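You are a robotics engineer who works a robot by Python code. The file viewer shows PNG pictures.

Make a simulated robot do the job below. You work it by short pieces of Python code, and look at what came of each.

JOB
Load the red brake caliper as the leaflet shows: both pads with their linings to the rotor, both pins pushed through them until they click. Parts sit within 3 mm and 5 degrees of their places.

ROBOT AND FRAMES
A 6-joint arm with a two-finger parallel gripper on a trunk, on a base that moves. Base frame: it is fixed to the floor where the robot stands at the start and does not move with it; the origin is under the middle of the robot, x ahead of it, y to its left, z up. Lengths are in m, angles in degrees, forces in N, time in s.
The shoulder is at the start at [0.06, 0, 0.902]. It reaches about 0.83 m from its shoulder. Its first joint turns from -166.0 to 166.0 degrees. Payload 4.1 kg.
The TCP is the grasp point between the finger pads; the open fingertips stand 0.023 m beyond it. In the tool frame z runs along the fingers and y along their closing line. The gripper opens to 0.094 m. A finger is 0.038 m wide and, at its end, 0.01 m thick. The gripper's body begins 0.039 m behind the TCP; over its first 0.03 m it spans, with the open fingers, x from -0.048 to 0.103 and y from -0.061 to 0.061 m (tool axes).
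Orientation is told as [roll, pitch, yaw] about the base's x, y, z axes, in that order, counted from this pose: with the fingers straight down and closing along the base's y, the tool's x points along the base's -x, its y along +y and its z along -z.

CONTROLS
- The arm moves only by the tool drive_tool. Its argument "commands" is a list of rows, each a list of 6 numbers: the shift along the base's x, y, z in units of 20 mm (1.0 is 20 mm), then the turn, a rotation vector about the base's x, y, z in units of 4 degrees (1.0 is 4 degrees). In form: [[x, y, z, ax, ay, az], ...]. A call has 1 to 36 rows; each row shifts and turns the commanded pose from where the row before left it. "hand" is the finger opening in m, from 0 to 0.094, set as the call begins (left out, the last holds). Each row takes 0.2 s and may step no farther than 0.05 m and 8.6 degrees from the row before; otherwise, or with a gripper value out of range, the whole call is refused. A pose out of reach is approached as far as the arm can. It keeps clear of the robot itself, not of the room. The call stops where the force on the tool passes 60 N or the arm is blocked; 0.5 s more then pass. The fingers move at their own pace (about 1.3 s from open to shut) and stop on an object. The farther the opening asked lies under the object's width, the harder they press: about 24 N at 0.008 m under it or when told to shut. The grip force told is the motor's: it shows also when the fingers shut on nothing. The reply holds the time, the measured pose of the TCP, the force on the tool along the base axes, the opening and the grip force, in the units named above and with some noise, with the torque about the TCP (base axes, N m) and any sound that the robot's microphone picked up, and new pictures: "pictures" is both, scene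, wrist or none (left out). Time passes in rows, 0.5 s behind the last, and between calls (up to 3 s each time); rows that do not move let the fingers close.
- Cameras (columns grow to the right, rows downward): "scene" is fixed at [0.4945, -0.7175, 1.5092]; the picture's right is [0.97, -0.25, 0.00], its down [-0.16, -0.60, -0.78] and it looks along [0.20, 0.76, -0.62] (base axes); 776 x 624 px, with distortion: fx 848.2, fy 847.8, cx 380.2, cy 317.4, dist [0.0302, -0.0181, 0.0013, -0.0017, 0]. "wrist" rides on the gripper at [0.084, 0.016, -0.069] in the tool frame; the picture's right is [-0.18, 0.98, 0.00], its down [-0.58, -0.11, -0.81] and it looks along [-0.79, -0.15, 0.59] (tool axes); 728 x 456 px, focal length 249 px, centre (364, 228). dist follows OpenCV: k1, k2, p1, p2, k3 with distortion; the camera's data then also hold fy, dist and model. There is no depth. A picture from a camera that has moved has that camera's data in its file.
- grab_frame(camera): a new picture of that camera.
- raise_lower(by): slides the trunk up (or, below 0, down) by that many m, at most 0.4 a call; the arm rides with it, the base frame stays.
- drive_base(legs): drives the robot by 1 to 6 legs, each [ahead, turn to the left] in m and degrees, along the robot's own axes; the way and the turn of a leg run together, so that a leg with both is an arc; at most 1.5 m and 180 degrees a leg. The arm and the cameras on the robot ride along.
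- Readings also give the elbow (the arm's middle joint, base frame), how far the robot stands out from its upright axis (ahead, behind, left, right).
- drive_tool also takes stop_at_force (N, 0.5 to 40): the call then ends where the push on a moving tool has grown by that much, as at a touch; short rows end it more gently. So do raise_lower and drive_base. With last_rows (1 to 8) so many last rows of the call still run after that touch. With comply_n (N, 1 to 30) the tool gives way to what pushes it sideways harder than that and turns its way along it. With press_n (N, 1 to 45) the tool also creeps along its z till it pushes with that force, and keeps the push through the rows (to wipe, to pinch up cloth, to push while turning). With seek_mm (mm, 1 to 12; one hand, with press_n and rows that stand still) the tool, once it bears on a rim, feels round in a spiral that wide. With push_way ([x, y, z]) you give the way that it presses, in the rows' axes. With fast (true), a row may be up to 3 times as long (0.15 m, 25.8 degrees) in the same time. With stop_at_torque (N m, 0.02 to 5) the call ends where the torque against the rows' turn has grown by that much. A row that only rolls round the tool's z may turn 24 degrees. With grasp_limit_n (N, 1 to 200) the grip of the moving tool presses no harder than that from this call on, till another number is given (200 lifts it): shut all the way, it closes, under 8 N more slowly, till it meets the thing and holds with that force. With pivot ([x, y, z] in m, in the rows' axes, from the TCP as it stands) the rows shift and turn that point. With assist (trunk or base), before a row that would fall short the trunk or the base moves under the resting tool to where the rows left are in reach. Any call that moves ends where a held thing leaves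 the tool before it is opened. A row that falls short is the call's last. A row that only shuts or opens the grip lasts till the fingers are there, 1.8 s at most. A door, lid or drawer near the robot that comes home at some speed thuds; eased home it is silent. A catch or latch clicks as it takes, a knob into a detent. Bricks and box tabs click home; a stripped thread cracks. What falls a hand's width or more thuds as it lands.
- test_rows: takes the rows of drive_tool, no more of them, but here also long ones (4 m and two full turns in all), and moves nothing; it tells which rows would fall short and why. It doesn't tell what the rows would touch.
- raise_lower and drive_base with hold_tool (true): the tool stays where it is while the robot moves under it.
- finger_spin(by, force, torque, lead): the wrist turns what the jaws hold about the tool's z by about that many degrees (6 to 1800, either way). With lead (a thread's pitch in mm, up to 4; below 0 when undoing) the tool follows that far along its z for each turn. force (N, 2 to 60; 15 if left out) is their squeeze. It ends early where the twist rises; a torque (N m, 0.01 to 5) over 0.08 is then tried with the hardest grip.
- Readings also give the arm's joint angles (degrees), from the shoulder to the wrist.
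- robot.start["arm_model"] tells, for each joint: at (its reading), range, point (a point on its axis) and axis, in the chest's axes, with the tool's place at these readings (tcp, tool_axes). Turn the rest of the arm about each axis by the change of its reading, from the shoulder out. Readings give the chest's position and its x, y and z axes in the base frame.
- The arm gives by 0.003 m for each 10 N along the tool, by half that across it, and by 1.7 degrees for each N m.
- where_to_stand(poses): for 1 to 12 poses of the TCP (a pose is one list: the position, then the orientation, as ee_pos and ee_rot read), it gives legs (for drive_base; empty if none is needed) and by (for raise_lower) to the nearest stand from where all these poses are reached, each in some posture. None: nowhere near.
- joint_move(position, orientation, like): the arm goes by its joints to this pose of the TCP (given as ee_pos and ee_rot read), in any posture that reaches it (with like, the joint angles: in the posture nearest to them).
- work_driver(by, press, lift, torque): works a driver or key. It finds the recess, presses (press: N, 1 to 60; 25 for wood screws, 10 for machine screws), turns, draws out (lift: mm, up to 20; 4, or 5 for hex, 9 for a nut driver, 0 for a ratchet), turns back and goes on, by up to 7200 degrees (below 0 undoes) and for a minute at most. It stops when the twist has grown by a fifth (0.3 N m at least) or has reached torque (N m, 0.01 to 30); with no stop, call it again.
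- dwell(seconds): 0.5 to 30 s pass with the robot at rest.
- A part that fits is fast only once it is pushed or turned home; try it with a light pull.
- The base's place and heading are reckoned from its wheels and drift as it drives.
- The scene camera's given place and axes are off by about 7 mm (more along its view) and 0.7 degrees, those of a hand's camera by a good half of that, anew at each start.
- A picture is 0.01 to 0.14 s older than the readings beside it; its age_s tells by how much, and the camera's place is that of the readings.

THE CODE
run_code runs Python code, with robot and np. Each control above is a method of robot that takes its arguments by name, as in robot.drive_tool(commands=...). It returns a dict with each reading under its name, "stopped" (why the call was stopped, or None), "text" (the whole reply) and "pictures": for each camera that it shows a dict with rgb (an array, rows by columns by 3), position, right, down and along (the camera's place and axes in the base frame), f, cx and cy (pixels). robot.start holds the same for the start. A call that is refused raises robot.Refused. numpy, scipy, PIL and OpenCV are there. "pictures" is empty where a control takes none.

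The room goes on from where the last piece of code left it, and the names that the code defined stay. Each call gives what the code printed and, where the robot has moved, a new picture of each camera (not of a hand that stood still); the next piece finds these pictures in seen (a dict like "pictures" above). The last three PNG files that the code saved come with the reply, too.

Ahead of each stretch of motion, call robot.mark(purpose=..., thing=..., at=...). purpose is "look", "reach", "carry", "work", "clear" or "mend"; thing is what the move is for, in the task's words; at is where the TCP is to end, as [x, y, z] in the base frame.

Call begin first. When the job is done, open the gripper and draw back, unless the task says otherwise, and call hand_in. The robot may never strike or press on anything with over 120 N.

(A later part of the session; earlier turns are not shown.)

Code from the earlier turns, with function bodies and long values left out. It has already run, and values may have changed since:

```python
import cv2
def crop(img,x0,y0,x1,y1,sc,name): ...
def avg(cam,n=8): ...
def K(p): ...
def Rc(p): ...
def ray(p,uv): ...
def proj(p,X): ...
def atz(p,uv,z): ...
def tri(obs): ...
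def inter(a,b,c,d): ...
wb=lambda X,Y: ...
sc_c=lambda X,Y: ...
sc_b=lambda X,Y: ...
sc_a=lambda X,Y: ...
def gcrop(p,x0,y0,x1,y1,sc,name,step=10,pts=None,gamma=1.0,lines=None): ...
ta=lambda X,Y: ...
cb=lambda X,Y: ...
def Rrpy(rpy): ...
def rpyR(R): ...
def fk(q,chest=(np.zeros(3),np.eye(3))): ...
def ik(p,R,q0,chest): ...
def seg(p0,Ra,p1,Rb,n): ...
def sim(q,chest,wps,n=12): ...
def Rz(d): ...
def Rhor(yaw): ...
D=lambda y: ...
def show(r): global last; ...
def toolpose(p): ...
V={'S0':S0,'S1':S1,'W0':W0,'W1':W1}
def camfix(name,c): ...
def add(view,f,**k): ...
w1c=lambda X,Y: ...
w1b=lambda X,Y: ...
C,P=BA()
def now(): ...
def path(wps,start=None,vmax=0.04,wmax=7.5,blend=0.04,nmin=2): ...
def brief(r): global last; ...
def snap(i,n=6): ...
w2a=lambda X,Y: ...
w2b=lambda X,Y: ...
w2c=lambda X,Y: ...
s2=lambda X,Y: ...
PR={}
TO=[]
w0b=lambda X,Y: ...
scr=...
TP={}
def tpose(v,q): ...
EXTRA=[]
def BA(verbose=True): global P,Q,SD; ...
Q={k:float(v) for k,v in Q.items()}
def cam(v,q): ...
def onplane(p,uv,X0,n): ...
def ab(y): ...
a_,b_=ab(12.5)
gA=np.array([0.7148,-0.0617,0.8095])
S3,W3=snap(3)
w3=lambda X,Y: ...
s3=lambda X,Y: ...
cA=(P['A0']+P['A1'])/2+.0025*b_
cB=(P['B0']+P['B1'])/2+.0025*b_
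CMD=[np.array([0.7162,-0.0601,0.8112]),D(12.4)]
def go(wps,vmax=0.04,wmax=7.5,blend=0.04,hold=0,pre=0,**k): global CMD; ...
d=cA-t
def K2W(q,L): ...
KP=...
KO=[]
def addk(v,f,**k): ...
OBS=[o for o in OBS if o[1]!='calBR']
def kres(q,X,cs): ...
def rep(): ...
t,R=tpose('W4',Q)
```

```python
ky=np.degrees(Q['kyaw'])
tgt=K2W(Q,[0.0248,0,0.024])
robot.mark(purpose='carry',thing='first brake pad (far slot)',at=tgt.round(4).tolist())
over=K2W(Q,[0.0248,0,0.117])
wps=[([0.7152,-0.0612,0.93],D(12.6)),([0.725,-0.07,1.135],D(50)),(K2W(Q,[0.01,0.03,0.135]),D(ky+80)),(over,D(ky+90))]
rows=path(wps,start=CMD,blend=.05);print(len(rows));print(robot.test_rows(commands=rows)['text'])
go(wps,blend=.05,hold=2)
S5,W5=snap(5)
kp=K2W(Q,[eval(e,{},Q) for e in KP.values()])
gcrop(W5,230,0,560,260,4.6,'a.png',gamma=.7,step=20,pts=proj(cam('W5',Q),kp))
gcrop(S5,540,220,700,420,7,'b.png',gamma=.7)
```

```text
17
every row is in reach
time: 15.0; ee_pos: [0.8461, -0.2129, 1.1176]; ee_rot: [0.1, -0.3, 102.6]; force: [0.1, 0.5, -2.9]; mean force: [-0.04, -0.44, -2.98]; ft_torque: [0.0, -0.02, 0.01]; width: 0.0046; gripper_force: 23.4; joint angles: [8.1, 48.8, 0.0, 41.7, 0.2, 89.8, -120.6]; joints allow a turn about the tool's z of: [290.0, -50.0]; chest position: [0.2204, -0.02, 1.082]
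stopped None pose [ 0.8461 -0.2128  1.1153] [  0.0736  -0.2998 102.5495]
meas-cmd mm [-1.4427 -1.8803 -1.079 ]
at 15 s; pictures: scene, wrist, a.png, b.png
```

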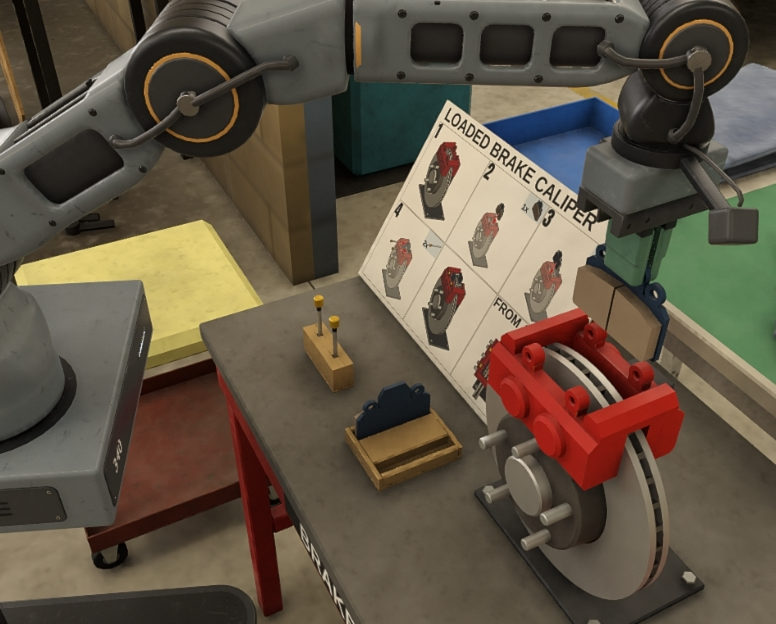

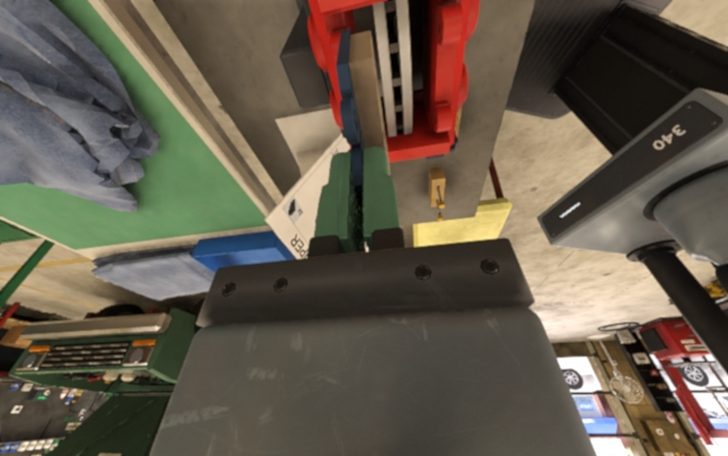

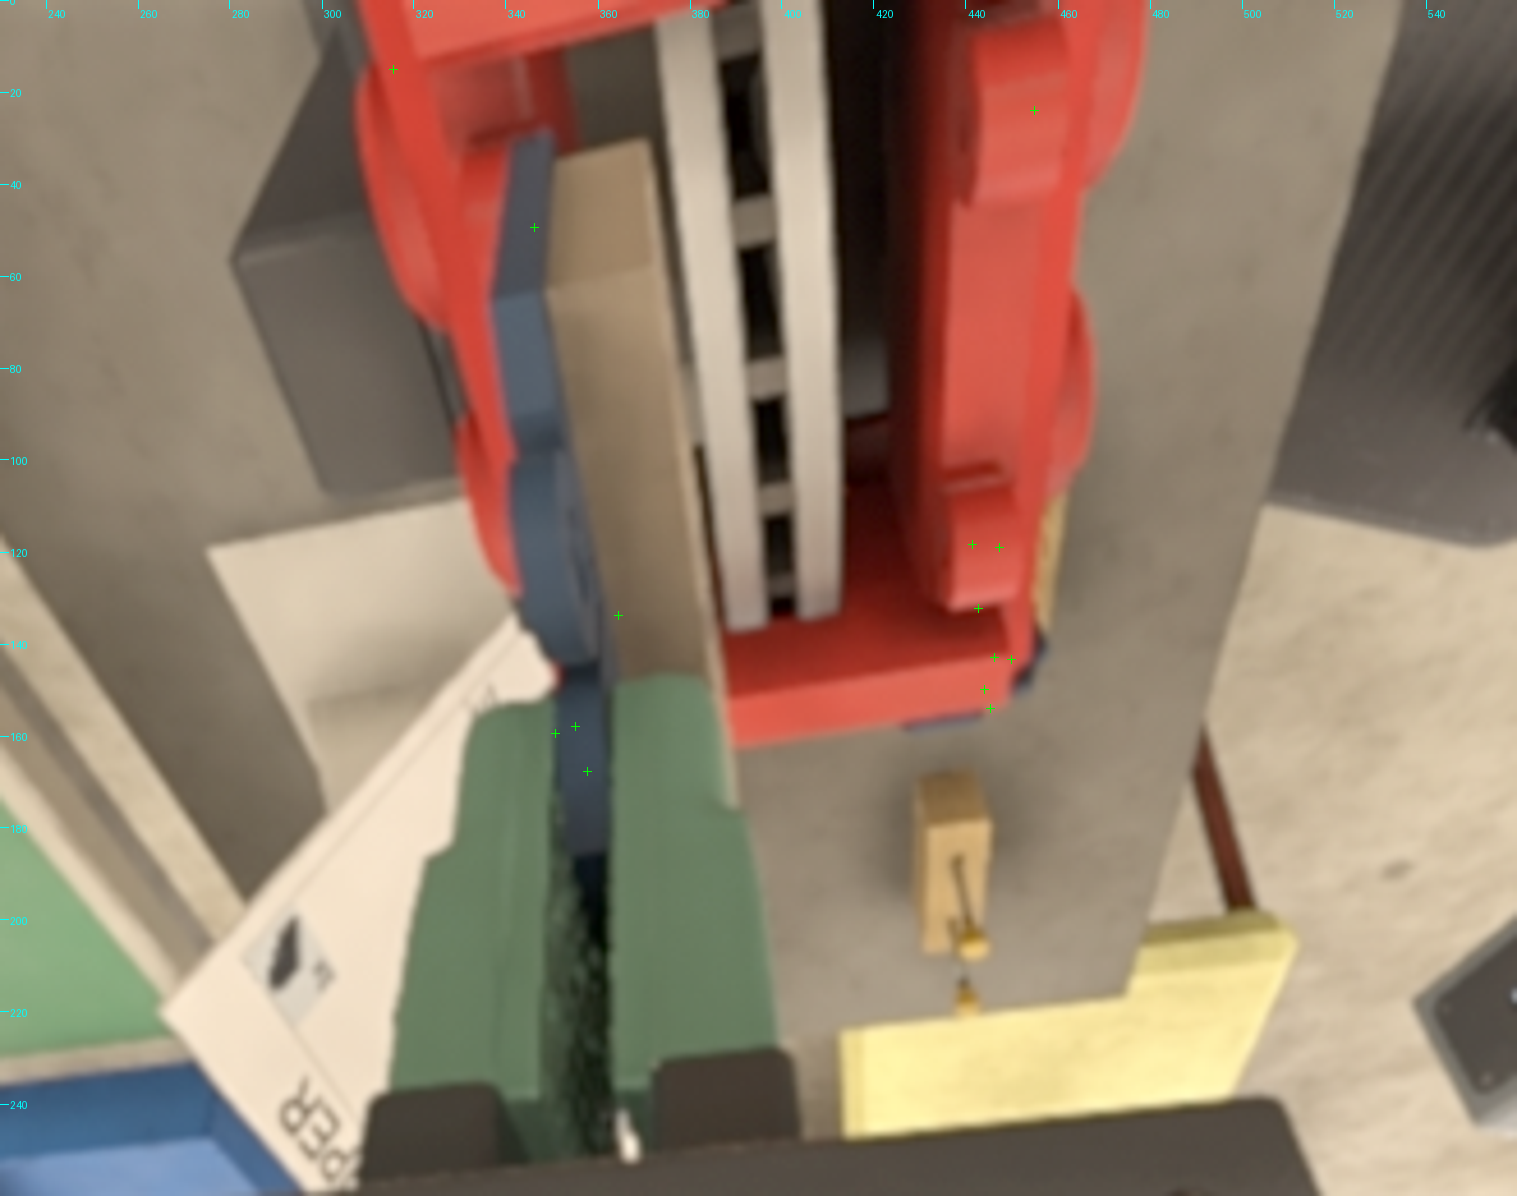

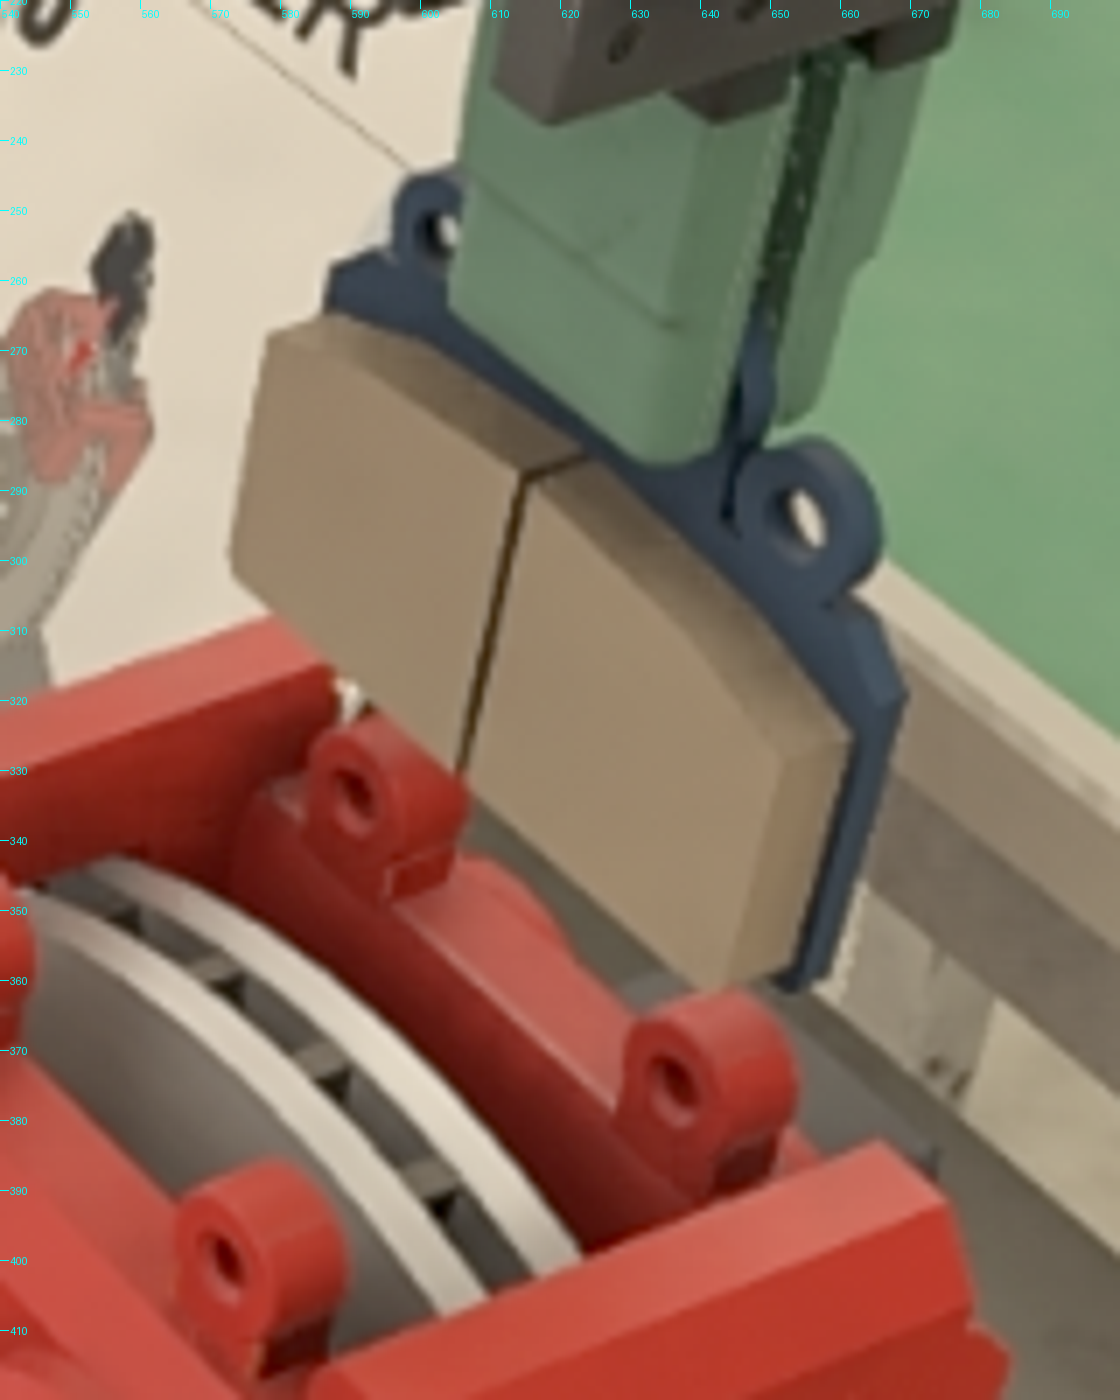

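```python
w5=lambda X,Y:(230+X/4.6,Y/4.6); s5=lambda X,Y:(540+X/7,220+Y/7)
KO=[o for o in KO if o[1] not in('BR','BL','c2R','c2L','c3R','c3L','f2R','sb','Lnb','sn','sf')]
add('S0',cb,calBR=(728,1336)); add('W1',w1b,calBR=(1077,533))
addk('W5',w5,Rfi=(418,60),Lni=(1005,668),Lno=(1012,707))
add('W5',w5,head2=(972,942),head1=(967,998),blk_top_near_right=(990,818),blk_top_far_right=(925,825))
PR.update(pt=(.0025,.0002),pl=(.0125,.002),pW=(.0505,.002),pH=(.08,.01),psh=(.0365,.002),phz=(.0203,.001),lz=(.032,.002),lW=(.048,.003),lz1=(.043,.01),lz2=(.08,.01),tw=(.0138,.0003))
def padprior(k,x,z):
    PR.update({k+'x':(x,.0008),k+'y':(0.,.0003),k+'z':(z,.0008),k+'rx':(0.,.004),k+'ry':(0.,.008),k+'rz':(0.,.003)})
padprior('pA',-.001,.0036)
def P2W(q,k,v,L):
    t,R=tpose('W'+v[1:],q); M=cv2.Rodrigues(np.array([q[k+'rx'],q[k+'ry'],q[k+'rz']],float))[0]
    return t+(np.array([q[k+'x'],q[k+'y'],q[k+'z']])+np.array(L,float)@M.T)@R.T
PO=[]
def addp(k,v,f,L):
    for e,uv in L: PO.append((k,v,e,np.array(f(*uv))))
addp('pA','S5',s5,[('Vh,pt,phz',(797,524)),('pW,-pt,psh',(908,692)),('pW,pt,pH',(797,993)),('pW,-pt,pH',(828,977)),('0,pl,lz',(527,478)),('0,pt,lz',(588,455)),('-lW,pl,lz1',(268,338)),('-lW,pl,lz2',(228,570)),('lW,pt,lz1',(853,735)),('lW,pl,lz1',(785,762))])
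addp('pA','W5',w5,[('pW,-pt,pH',(512,138)),('pW,pt,pH',(552,128)),('pW,-pt,psh',(495,298)),('pW,pt,psh',(547,290)),('lW,pl,lz2',(645,140)),('lW,pl,lz1',(657,268)),('tw,-pt,0',(562,857)),('tw,pt,0',(608,852))])
def pres(q,X,cs):
    return np.concatenate([(proj(cs[v],P2W(q,k,v,eval(e,{},q)))[0]-uv)/.5 for k,v,e,uv in PO])
EXTRA.append(pres)
import time;t0=time.time()
BA(False);rep();print(time.time()-t0)
print([(v,e,np.round(proj(cam(v,Q),P2W(Q,k,v,eval(e,{},Q)))[0]-uv,1).tolist()) for k,v,e,uv in PO])
gcrop(W5,300,0,480,170,8,'a.png',gamma=.7,pts=proj(cam('W5',Q),K2W(Q,[eval(KP[n],{},Q) for n in KP if n[0] in 'RLh'])))
t,R=tpose('W5',Q)
gcrop(S5,570,150,720,290,8,'b.png',gamma=.7,pts=proj(cam('S5',Q),[t+R@np.array(f(Q)) for f in scr]))
```

```text
c0 4.2±1.8, c1 -0.7±3.6, c2 -0.6±3.1, c3 7.8±1.4, c4 1.5±1.7, c5 -4.1±1.8, c6 -0.5±2.4, c7 0.0±0.5, c8 -3.1±1.8, c9 4.3±1.4, c10 4.0±1.7, c11 -8.4±1.2, c12 0.4±1.7, c13 0.2±2.1, c14 3.0±3.1, fx 18.4±0.5, fz 23.1±0.4, fd -0.7±0.2, fz2 -27.8±0.5, sx 26.1±0.5, sz -47.3±0.6, sy1 21.5±0.2, sy2 39.2±0.3, sa 3.5±5.5, wa -10.7±3.1, sf -3.7±3.9, wf 1.0±3.0, kx 820.7±0.4, ky -216.4±0.6, kz 999.2±0.9, kyaw 216.2±2.7, U1 55.0±20.0, U2 47.0±20.0, U3 41.6±0.2, Uo 41.2±0.4, Ui 28.5±0.5, Us 13.0±10.0, Lv 70.0±20.0, V0 54.0±0.3, V1 65.6±0.3, Vh 32.1±0.3, wb 70.0±30.0, w2 20.0±20.0, w3 12.0±20.0, wt 3.0±0.4, ws 15.0±20.0, pt 2.4±0.1, pl 12.7±0.2, pW 49.9±0.3, pH 79.2±0.8, psh 36.1±0.7, phz 20.8±0.7, lz 32.3±0.7, lW 47.4±0.3, lz1 41.6±0.6, lz2 78.2±1.0, tw 14.0±0.3, pAx 0.1±0.5, pAy -0.1±0.2, pAz 3.3±0.6, pArx -3.1±3.0, pAry 3.0±4.3, pArz 2.0±2.8 yaw 12.38500381078074
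[('S0', 'Rno', [-0.1, -0.2]), ('S0', 'Rni', [-0.0, -0.0]), ('S0', 'Rfo', [-0.2, -0.0]), ('S0', 'Rfi', [-0.0, 0.3]), ('S0', 'Lni', [-0.0, -0.5]), ('S0', 'Lno', [-0.2, -0.3]), ('S0', 'Lfi', [-0.2, -0.3]), ('S0', 'Lfo', [0.1, -0.2]), ('S0', 'hnL', [-0.1, 0.1]), ('S0', 'hnR', [0.1, -0.2]), ('S0', 'hfL', [-0.1, -0.0]), ('S0', 'hfR', [0.1, 0.1]), ('W5', 'Rfi', [-0.2, -0.0]), ('W5', 'Lni', [0.8, -2.2]), ('W5', 'Lno', [-1.8, -0.1])]
5.034549951553345
[('S5', 'Vh,pt,phz', [-0.1, -0.1]), ('S5', 'pW,-pt,psh', [-0.1, 1.1]), ('S5', 'pW,pt,pH', [0.2, -0.2]), ('S5', 'pW,-pt,pH', [0.3, 0.4]), ('S5', '0,pl,lz', [-0.0, 0.1]), ('S5', '0,pt,lz', [0.9, 0.0]), ('S5', '-lW,pl,lz1', [0.2, -0.1]), ('S5', '-lW,pl,lz2', [0.0, -0.5]), ('S5', 'lW,pt,lz1', [-0.4, 0.3]), ('S5', 'lW,pl,lz1', [-0.5, 0.1]), ('W5', 'pW,-pt,pH', [0.1, 0.1]), ('W5', 'pW,pt,pH', [0.5, 0.1]), ('W5', 'pW,-pt,psh', [-1.4, 0.7]), ('W5', 'pW,pt,psh', [-1.5, -0.0]), ('W5', 'lW,pl,lz2', [0.5, -0.8]), ('W5', 'lW,pl,lz1', [-0.6, 0.5]), ('W5', 'tw,-pt,0', [1.0, 0.1]), ('W5', 'tw,pt,0', [1.5, -0.3])]
at 15 s; pictures: a.png, b.png
```

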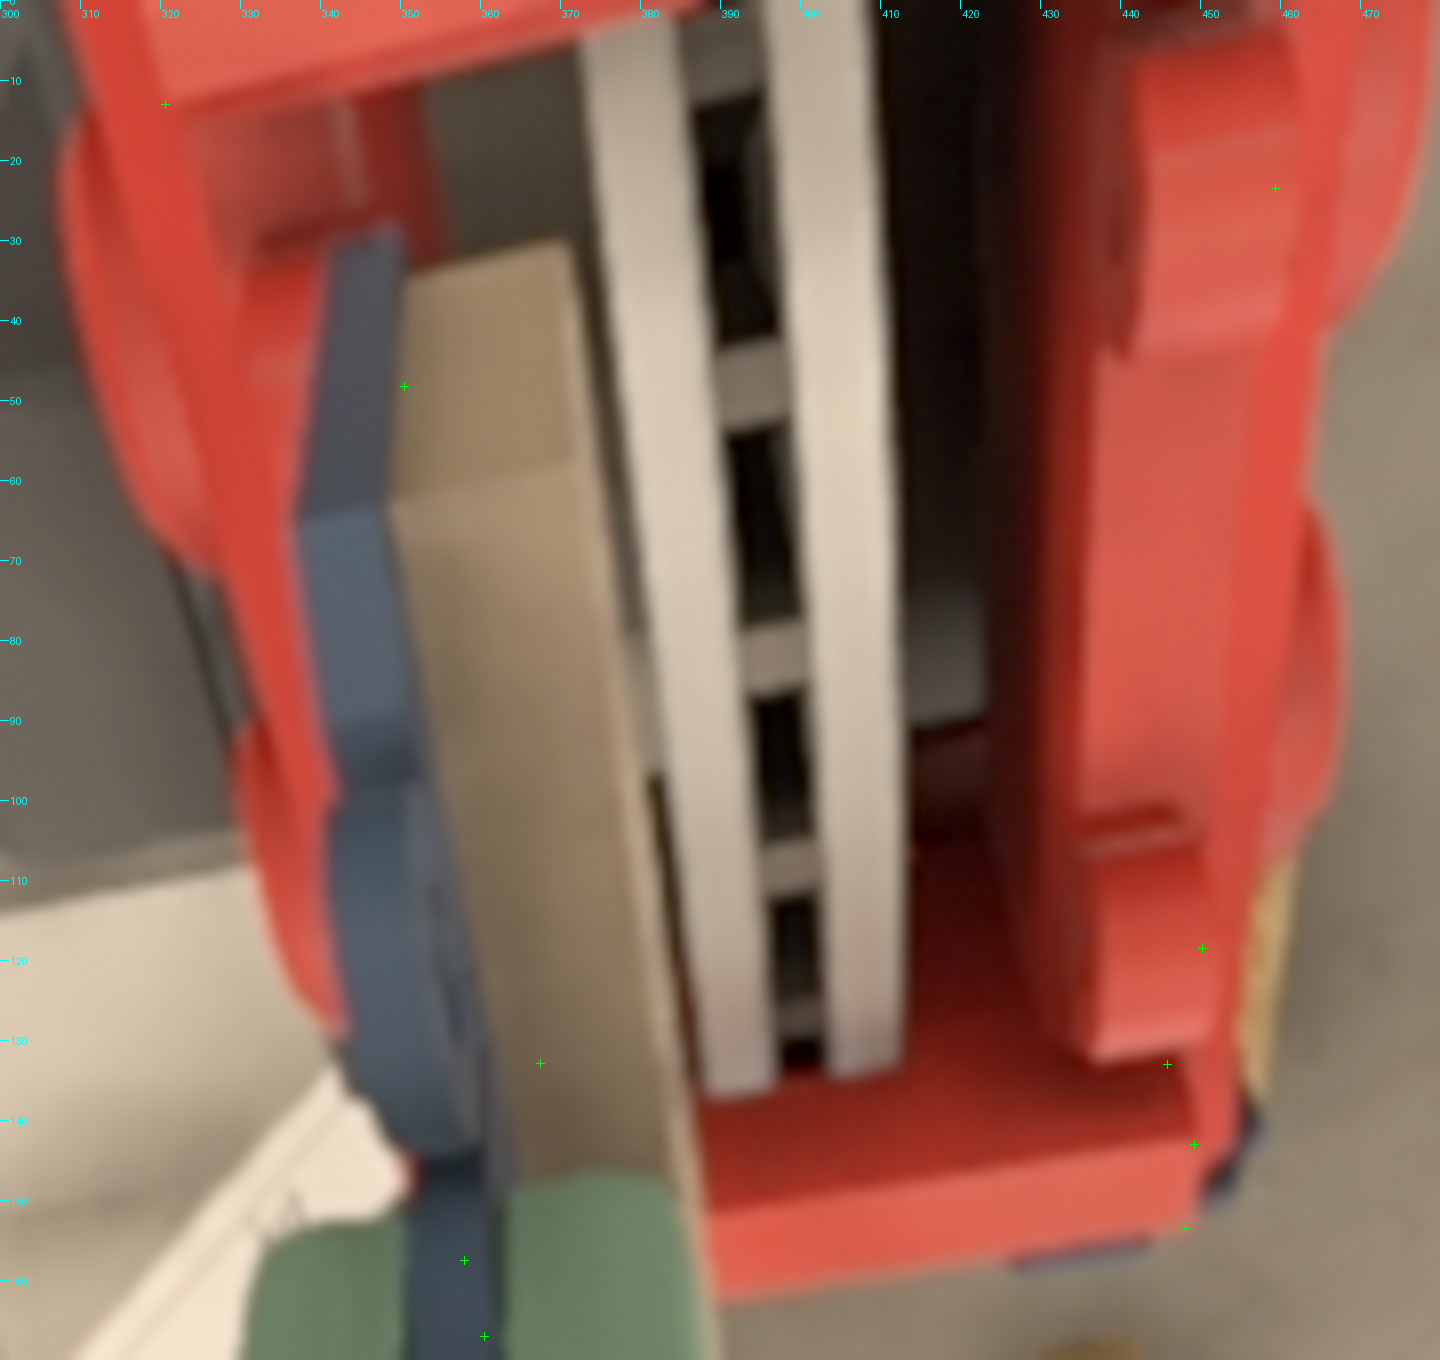

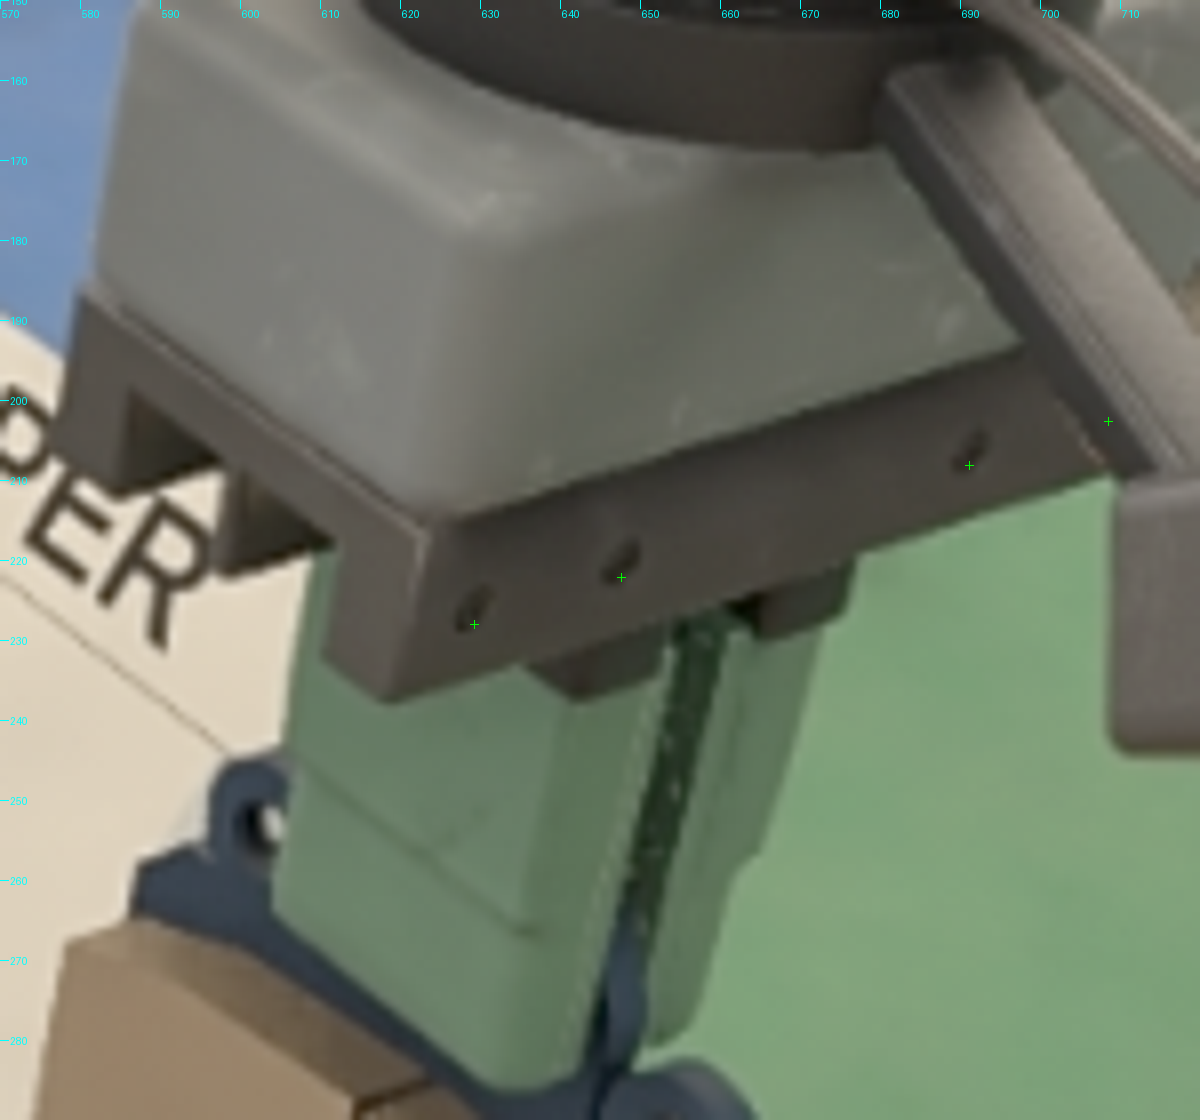

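```python
from scipy.ndimage import map_coordinates,gaussian_filter
w5z=lambda X,Y:(300+X/8,Y/8); s5z=lambda X,Y:(570+X/8,150+Y/8)
for i,uv in [(3,(472,611)),(2,(621,563)),(1,(970,451))]: TO.append(('S5','W5',scr[i],s5z(*uv),.5))
KO=[o for o in KO if o[0]!='W5']; addk('W5',w5z,Rfi=(167,104),Lni=(1197,1140))
PO=[o for o in PO if o[1]!='W5']
addp('pA','W5',w5z,[('pW,-pt,pH',(332,240)),('pW,pt,pH',(403,225)),('pW,-pt,psh',(297,522)),('pW,pt,psh',(388,505)),('lW,pl,lz2',(568,243)),('lW,pt,lz2',(405,277)),('lW,pl,lz1',(577,462))])
addp('pA','W5',w5,[('tw,-pt,0',(565,857)),('tw,pt,0',(608,852))])
PR.update(Ur=(.011,.003),Rr=(.13,.02),wr=(.155,.02),Rl=(.008,.002))
CUR=[]  # (view, function q -> Nx3 points, search radius)
EM=[]
def measure(q=None,rad=None):
    global EM
    q=q or {**{k:v[0] for k,v in PR.items()},**Q};EM=[]
    for v,f,r0 in CUR:
        r=rad or r0
        uv=proj(cam(v,q),f(q));tg=np.gradient(uv,axis=0);tg/=np.linalg.norm(tg,axis=1)[:,None];n=np.c_[-tg[:,1],tg[:,0]]
        im=V[v]['rgb'].astype(float);ss=np.arange(-r-.5,r+.51,.1);out=[];ok=[]
        for u,nn,tt in zip(uv,n,tg):
            pr=0
            for a in (-1,0,1):
                pts=u+a*tt+ss[:,None]*nn-0.5
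                pr=pr+np.array([map_coordinates(im[...,c],[pts[:,1],pts[:,0]],order=1) for c in range(3)]).T/3
            g=np.linalg.norm(pr[10:]-pr[:-10],axis=1);i=g.argmax();w=np.clip(g-.6*g[i],0,None)*(abs(np.arange(len(g))-i)<15)
            out.append(u+nn*(w@ss[5:-5])/max(w.sum(),1e-9));ok.append(2<i<len(g)-3 and g[i]>8)
        EM.append((v,f,np.array(out),n,np.array(ok)))
def eres(q,X,cs): return np.concatenate([[0]]+[(((proj(cs[v],f(q))-m)*n).sum(1)*ok)/.6 for v,f,m,n,ok in EM])
EXTRA.append(eres)
def rim(sg,a0,a1,n): 
    th=np.radians(np.linspace(a0,a1,n)); return lambda q:K2W(q,np.c_[np.full(n,sg*q['Ur']),q['Rr']*np.sin(th),q['Rr']*np.cos(th)-q['wr']])
def kline(e0,e1,n=5,t0=.1,t1=.9):
    ts=np.linspace(t0,t1,n)[:,None]; c0,c1=compile(e0,'','eval'),compile(e1,'','eval'); return lambda q:K2W(q,np.array(eval(c0,{},q))*(1-ts)+np.array(eval(c1,{},q))*ts)
# first guess of rotor circle from scene picture
a_k,b_k=ab(np.degrees(Q['kyaw']));Sc=cam('S0',Q);O=K2W(Q,[0,0,0])
pts=np.array([onplane(Sc,uv,O-.011*a_k,a_k)-O for uv in [cb(500,385),cb(700,545),cb(850,740),sc_b(700,725),sc_b(758,1000),sc_b(615,1240),sc_b(470,1180),sc_b(105,480)]])
yy,zz=pts@b_k,pts[:,2];sol=np.linalg.lstsq(np.c_[2*yy,2*zz,np.ones(len(yy))],yy**2+zz**2,rcond=None)[0];Rr=np.sqrt(sol[2]+sol[0]**2+sol[1]**2);print(sol,Rr)
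Q.update(Ur=.011,Rr=Rr,wr=-sol[1],Rl=.008)
CUR=[('S0',rim(-1,-5,28,6),2.5),('S0',rim(1,-5,28,6),2.5),('S0',rim(1,-50,-110,6),2.5),('S0',rim(-1,-125,-150,4),2.5),('W5',rim(-1,-16,26,8),2.5),('W5',rim(1,-16,26,8),2.5),
('W5',kline('-U3,V0,wt','0,V0,wt'),2),('W5',kline('-U3,V1,wt','0,V1,wt',4,.6,1.2),2),('S0',kline('-U3,V1,wt','U3,V1,wt'),2),('S0',kline('-U3,V0,wt','U3,V0,wt'),2),('S0',kline('-U3,-V1,wt','U3,-V1,wt'),2),('S0',kline('-U3,-V0,wt','U3,-V0,wt'),2),('W1',rim(-1,75,140,6),2.5),('W2',rim(-1,128,150,5),2.5)]
measure();BA(False);measure();BA(False);rep()
for v,f,m,n,ok in EM: print(v,np.round(((proj(cam(v,Q),f(Q))-m)*n).sum(1),1),ok.sum())
print([(v,e,np.round(proj(cam(v,Q),P2W(Q,k,v,eval(e,{},Q)))[0]-uv,1).tolist()) for k,v,e,uv in PO])
def W2K(X): return (np.array(X)-K2W(Q,[0,0,0]))@Rz(np.degrees(Q['kyaw']))
def padrep(k,v):
    for e in ['pW,-pt,pH','-pW,-pt,pH','lW,pl,lz2','-lW,pl,lz2','Vh,0,phz','-Vh,0,phz']: print(e,(W2K(P2W(Q,k,v,eval(e,{},Q)))*1000).round(1))
padrep('pA','W5')
gcrop(W5,300,0,480,170,8,'a.png',gamma=.7,lines=[proj(cam(v,Q),f(Q)) for v,f,_ in CUR if v=='W5'])
```

```text
[-0.0001 -0.1386 -0.0024] 0.1296790125587854
c0 4.5±1.5, c1 -2.0±3.7, c2 -2.5±3.1, c3 5.3±1.2, c4 2.1±1.3, c5 -3.3±1.5, c6 -0.6±2.4, c7 0.1±0.5, c8 -3.3±1.9, c9 4.4±1.2, c10 4.3±1.5, c11 -8.7±1.1, c12 0.4±1.6, c13 -0.1±2.1, c14 3.3±3.0, fx 18.3±0.5, fz 23.0±0.4, fd -0.8±0.2, fz2 -28.1±0.5, sx 25.9±0.4, sz -47.6±0.6, sy1 21.6±0.1, sy2 39.4±0.2, sa 4.8±5.5, wa -11.0±3.1, sf -4.6±4.0, wf 0.3±2.9, kx 820.2±0.3, ky -217.0±0.4, kz 999.6±0.7, kyaw 214.5±2.3, U1 55.0±20.0, U2 47.0±20.0, U3 41.6±0.2, Uo 41.0±0.4, Ui 28.5±0.5, Us 13.0±10.0, Lv 70.0±20.0, V0 53.7±0.2, V1 65.8±0.2, Vh 32.1±0.2, wb 70.0±30.0, w2 20.0±20.0, w3 12.0±20.0, wt 3.1±0.4, ws 15.0±20.0, pt 2.4±0.1, pl 12.8±0.2, pW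 49.7±0.3, pH 79.9±0.6, psh 36.5±0.6, phz 21.4±0.6, lz 32.9±0.5, lW 47.4±0.2, lz1 42.2±0.5, lz2 78.3±0.9, tw 13.8±0.3, pAx 0.1±0.5, pAy -0.1±0.2, pAz 3.2±0.6, pArx -3.8±2.8, pAry 3.5±4.1, pArz 1.3±2.7, Ur 11.4±0.1, Rr 129.3±0.3, wr 138.4±0.5, Rl 8.0±2.0 yaw 12.29027941450748
[('S0', 'Rno', [-0.2, -0.0]), ('S0', 'Rni', [-0.5, -0.3]), ('S0', 'Rfo', [0.2, 0.2]), ('S0', 'Rfi', [-0.1, 0.1]), ('S0', 'Lni', [0.0, -0.4]), ('S0', 'Lno', [-0.5, -0.6]), ('S0', 'Lfi', [0.1, -0.0]), ('S0', 'Lfo', [0.1, -0.3]), ('S0', 'hnL', [-0.1, -0.0]), ('S0', 'hnR', [0.0, -0.3]), ('S0', 'hfL', [-0.1, 0.0]), ('S0', 'hfR', [0.2, 0.2]), ('W5', 'Rfi', [0.6, -0.3]), ('W5', 'Lni', [0.1, -0.3])]
S0 [-0.4 -0.3 -0.3 -0.3 -1.4  2.2] 5
S0 [-0.1 -0.   0.   0.   0.1  1.6] 6
S0 [-0.2 -0.2 -0.5 -0.2  0.1 -1.4] 6
S0 [0.5 0.4 0.4 0.2] 4
W5 [ 0.2  0.3  0.3  0.1  0.4  0.2  0.2 -0.2] 8
W5 [ 0.  -0.  -0.1  0.3 -0.3 -0.3 -0.3 -2.2] 7
W5 [-0.1 -0.2 -0.1  0.  -0.2] 5
W5 [0.5 0.5 0.5 0.5] 4
S0 [-0.2 -0.1  0.1 -0.1 -0.1] 5
S0 [-0.   0.  -0.  -0.1 -0. ] 5
S0 [-0.   0.   0.   0.  -0.1] 5
S0 [ 0.   0.1 -0.1  0.3 -0.1] 5
W1 [0.  0.2 0.3 0.1 0.4 0.2] 6
W2 [ 0.3  0.1 -0.2 -0.2 -0.2] 4
[('S5', 'Vh,pt,phz', [-0.0, -0.3]), ('S5', 'pW,-pt,psh', [-0.2, 0.7]), ('S5', 'pW,pt,pH', [0.2, -0.2]), ('S5', 'pW,-pt,pH', [0.1, 0.4]), ('S5', '0,pl,lz', [-0.1, 0.1]), ('S5', '0,pt,lz', [0.9, -0.0]), ('S5', '-lW,pl,lz1', [0.1, 0.1]), ('S5', '-lW,pl,lz2', [-0.1, -0.8]), ('S5', 'lW,pt,lz1', [-0.3, 0.2]), ('S5', 'lW,pl,lz1', [-0.6, 0.0]), ('W5', 'pW,-pt,pH', [0.1, 0.2]), ('W5', 'pW,pt,pH', [-0.0, -0.1]), ('W5', 'pW,-pt,psh', [-0.7, 0.3]), ('W5', 'pW,pt,psh', [-1.3, 0.1]), ('W5', 'lW,pl,lz2', [-0.3, -0.6]), ('W5', 'lW,pt,lz2', [0.7, -0.2]), ('W5', 'lW,pl,lz1', [0.0, 0.6]), ('W5', 'tw,-pt,0', [0.4, 0.0]), ('W5', 'tw,pt,0', [1.3, -0.3])]
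pW,-pt,pH [ 28.5 -51.1  32.9]
-pW,-pt,pH [28.2 48.3 33. ]
lW,pl,lz2 [ 13.4 -48.9  34.6]
-lW,pl,lz2 [13.1 46.  34.7]
Vh,0,phz [ 26.4 -33.7  91.3]
-Vh,0,phz [26.2 30.6 91.5]
at 15 s; pictures: a.png
```

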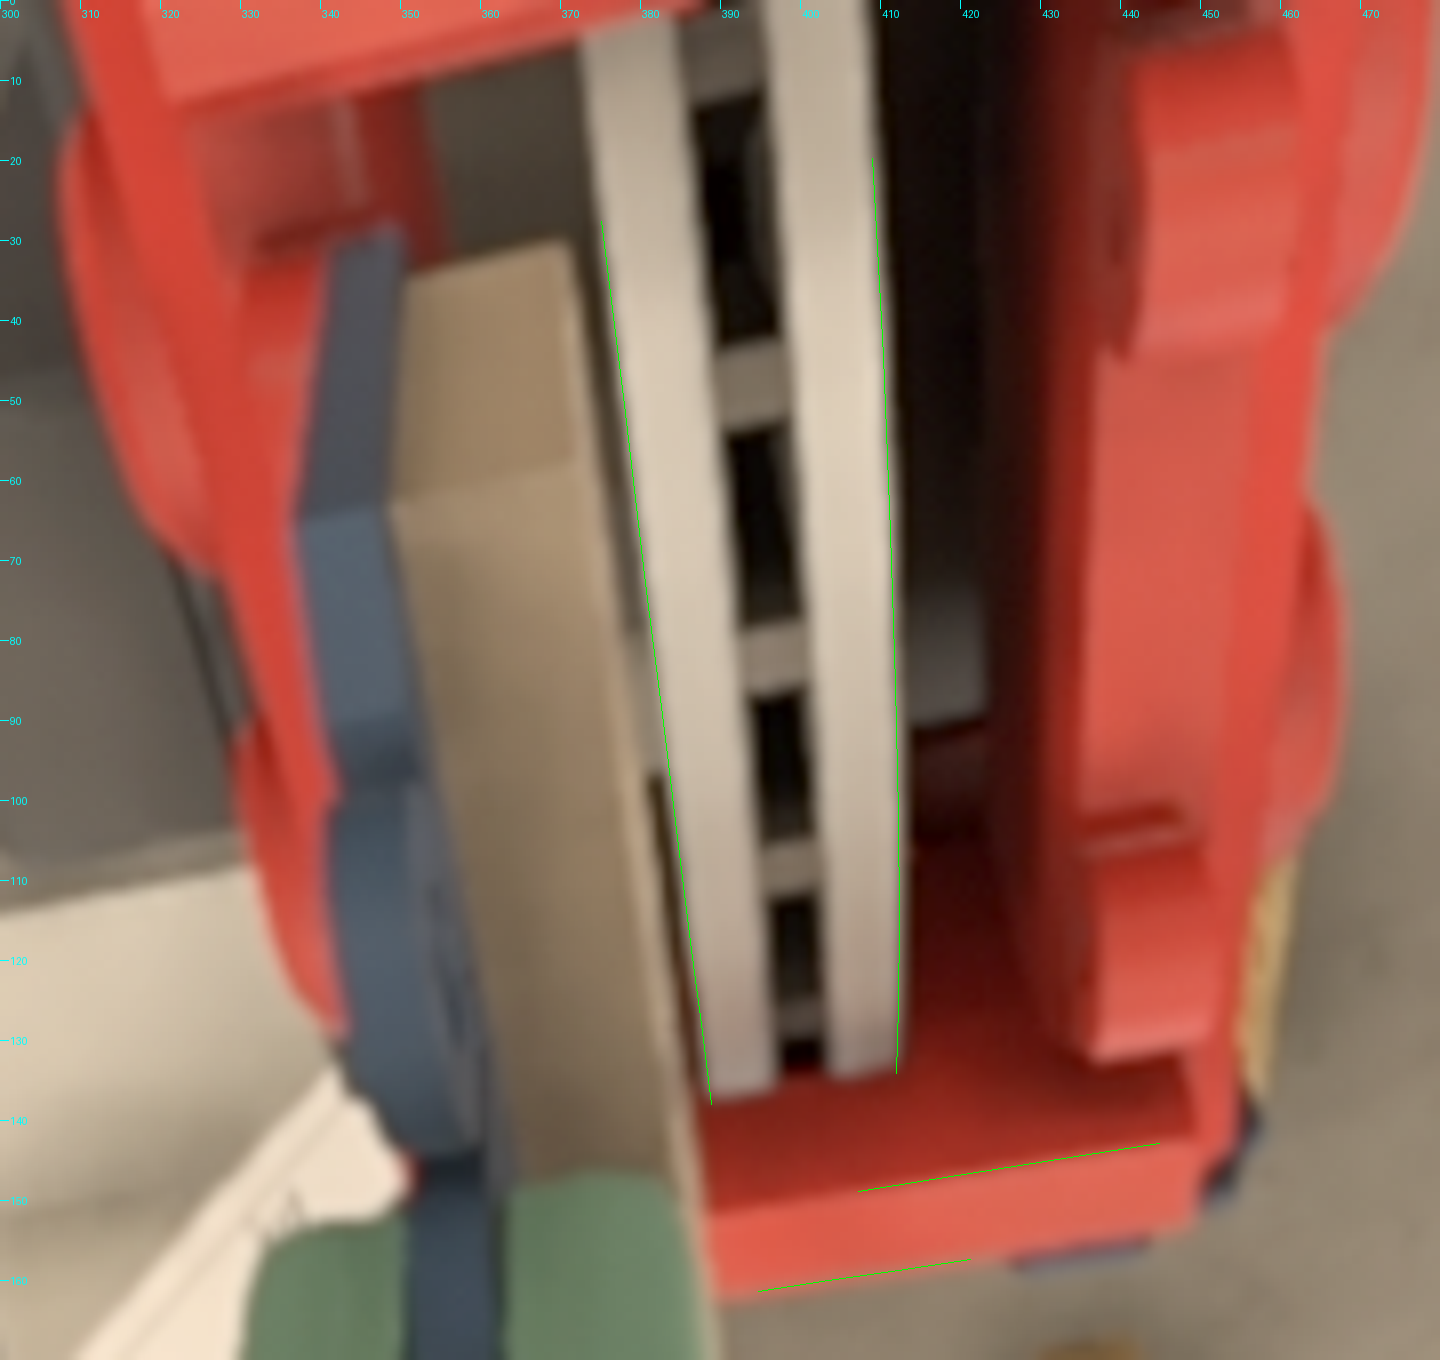

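```python
def kv(L): return Rz(np.degrees(Q['kyaw']))@np.array(L,float)
go([(CMD[0]+kv([-.001,.0015,-.021]),Rz(-.2)@CMD[1])],vmax=.012,hold=1)
S6,W6=snap(6); padrep('pA','W6')
CUR+=[('W6',rim(-1,-16,22,8),2.5),('W6',rim(1,-16,10,6),2.5),('W6',kline('-U3,V0,wt','0,V0,wt'),2),('W6',kline('-U3,-V0,wt','U3,-V0,wt',5,.35,.95),1.5)]
measure()
for v,f,m,n,ok in EM[-4:]: print(v,np.round(((proj(cam(v,Q),f(Q))-m)*n).sum(1),1),ok.sum())
gcrop(W6,290,0,500,190,7,'a.png',gamma=.7,lines=[proj(cam(v,Q),f(Q)) for v,f,_ in CUR if v=='W6'])
```

```text
time: 16.1; ee_pos: [0.8467, -0.2102, 1.0959]; ee_rot: [0.1, -0.3, 102.6]; force: [-0.1, -0.5, -3.4]; ft_torque: [0.0, -0.01, -0.01]; width: 0.0046; gripper_force: 23.7; joint angles: [7.8, 47.9, 0.0, 46.8, 0.2, 85.5, -120.3]; joints allow a turn about the tool's z of: [290.0, -50.0]; chest position: [0.2206, -0.02, 1.082]
stopped None pose [ 0.8458 -0.2097  1.0942] [  0.0011  -0.3036 102.4623]
meas-cmd mm [-0.4314 -0.005  -1.1537]
pW,-pt,pH [ 28.8 -48.   11.5]
-pW,-pt,pH [28.7 51.5 11.6]
lW,pl,lz2 [ 13.7 -45.7  13.1]
-lW,pl,lz2 [13.5 49.1 13.3]
Vh,0,phz [ 26.7 -30.5  69.9]
-Vh,0,phz [26.5 33.8 70.1]
W6 [-0.4 -0.1 -0.2 -0.3 -0.3 -0.  -0.3 -0.2] 8
W6 [-0.4 -0.3 -0.2  0.1 -0.4 -0.5] 6
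W6 [0.2 0.1 0.2 0.2 0.3] 5
W6 [0.  0.  1.  1.  1.1] 3
at 16 s; pictures: scene, wrist, a.png
```

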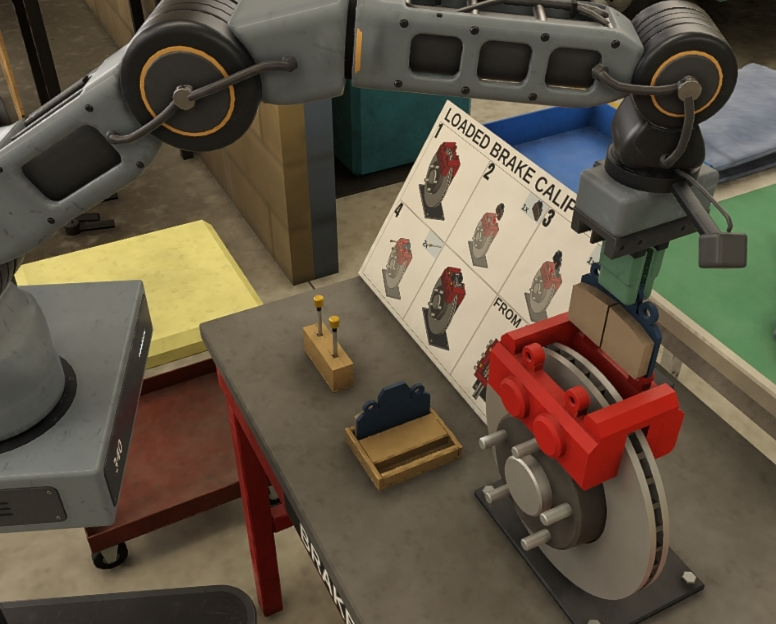

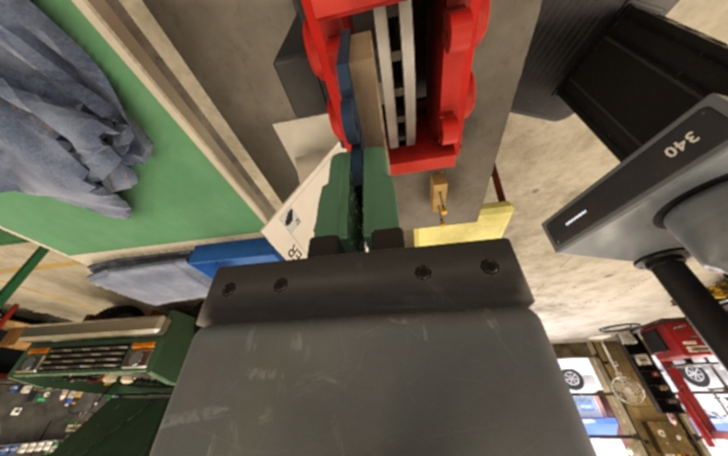

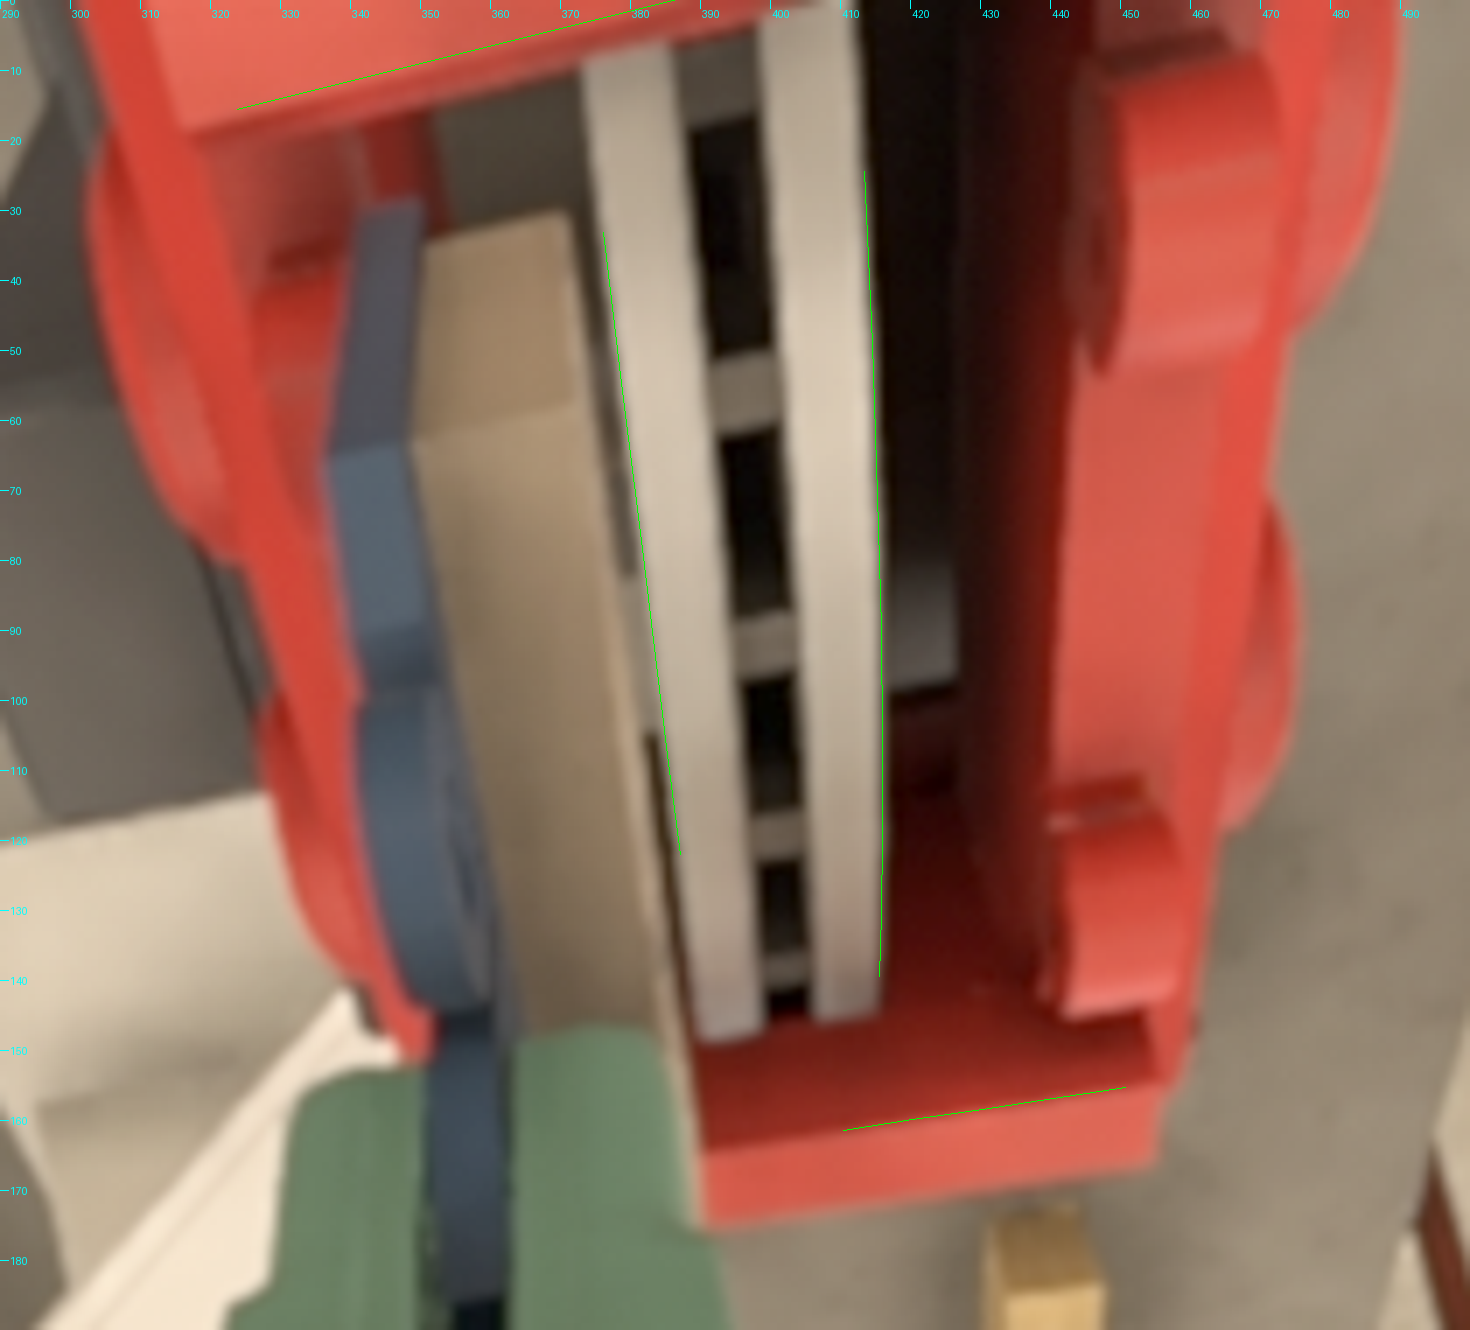

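```python
def padnow(k):
    V['Wn']=robot.grab_frame(camera='wrist')['pictures']['wrist'];TP.pop('Wn',None)
    b=W2K(P2W(Q,k,'Wn',[0,0,Q['pH']]));h=W2K(P2W(Q,k,'Wn',[0,0,Q['phz']]));V.pop('Wn');TP.pop('Wn')
    print('bottom',(b*1000).round(1),'holes',(h*1000).round(1));return b,h
r=go([(CMD[0]+kv([-.0013,-.0014,-.002]),None),(CMD[0]+kv([-.0013,-.0014,-.016]),None)],vmax=.005,blend=0,stop_at_force=5)
b,h=padnow('pA')
```

```text
time: 17.6; ee_pos: [0.8448, -0.2115, 1.0796]; ee_rot: [0.1, -0.3, 102.6]; force: [-0.7, 0.1, -4.0]; ft_torque: [0.03, -0.04, 0.02]; width: 0.0046; gripper_force: 23.7; joint angles: [8.1, 47.8, 0.0, 49.7, 0.2, 82.8, -120.5]; joints allow a turn about the tool's z of: [290.0, -50.0]; chest position: [0.2204, -0.0201, 1.082]
stopped None pose [ 0.8447 -0.2116  1.0781] [  0.1401  -0.3464 102.4173]
meas-cmd mm [-0.5665 -0.3439 -1.3283]
bottom [24.7  0.1 -4.6] holes [25.  -0.1 53.8]
at 18 s; pictures: scene, wrist
```

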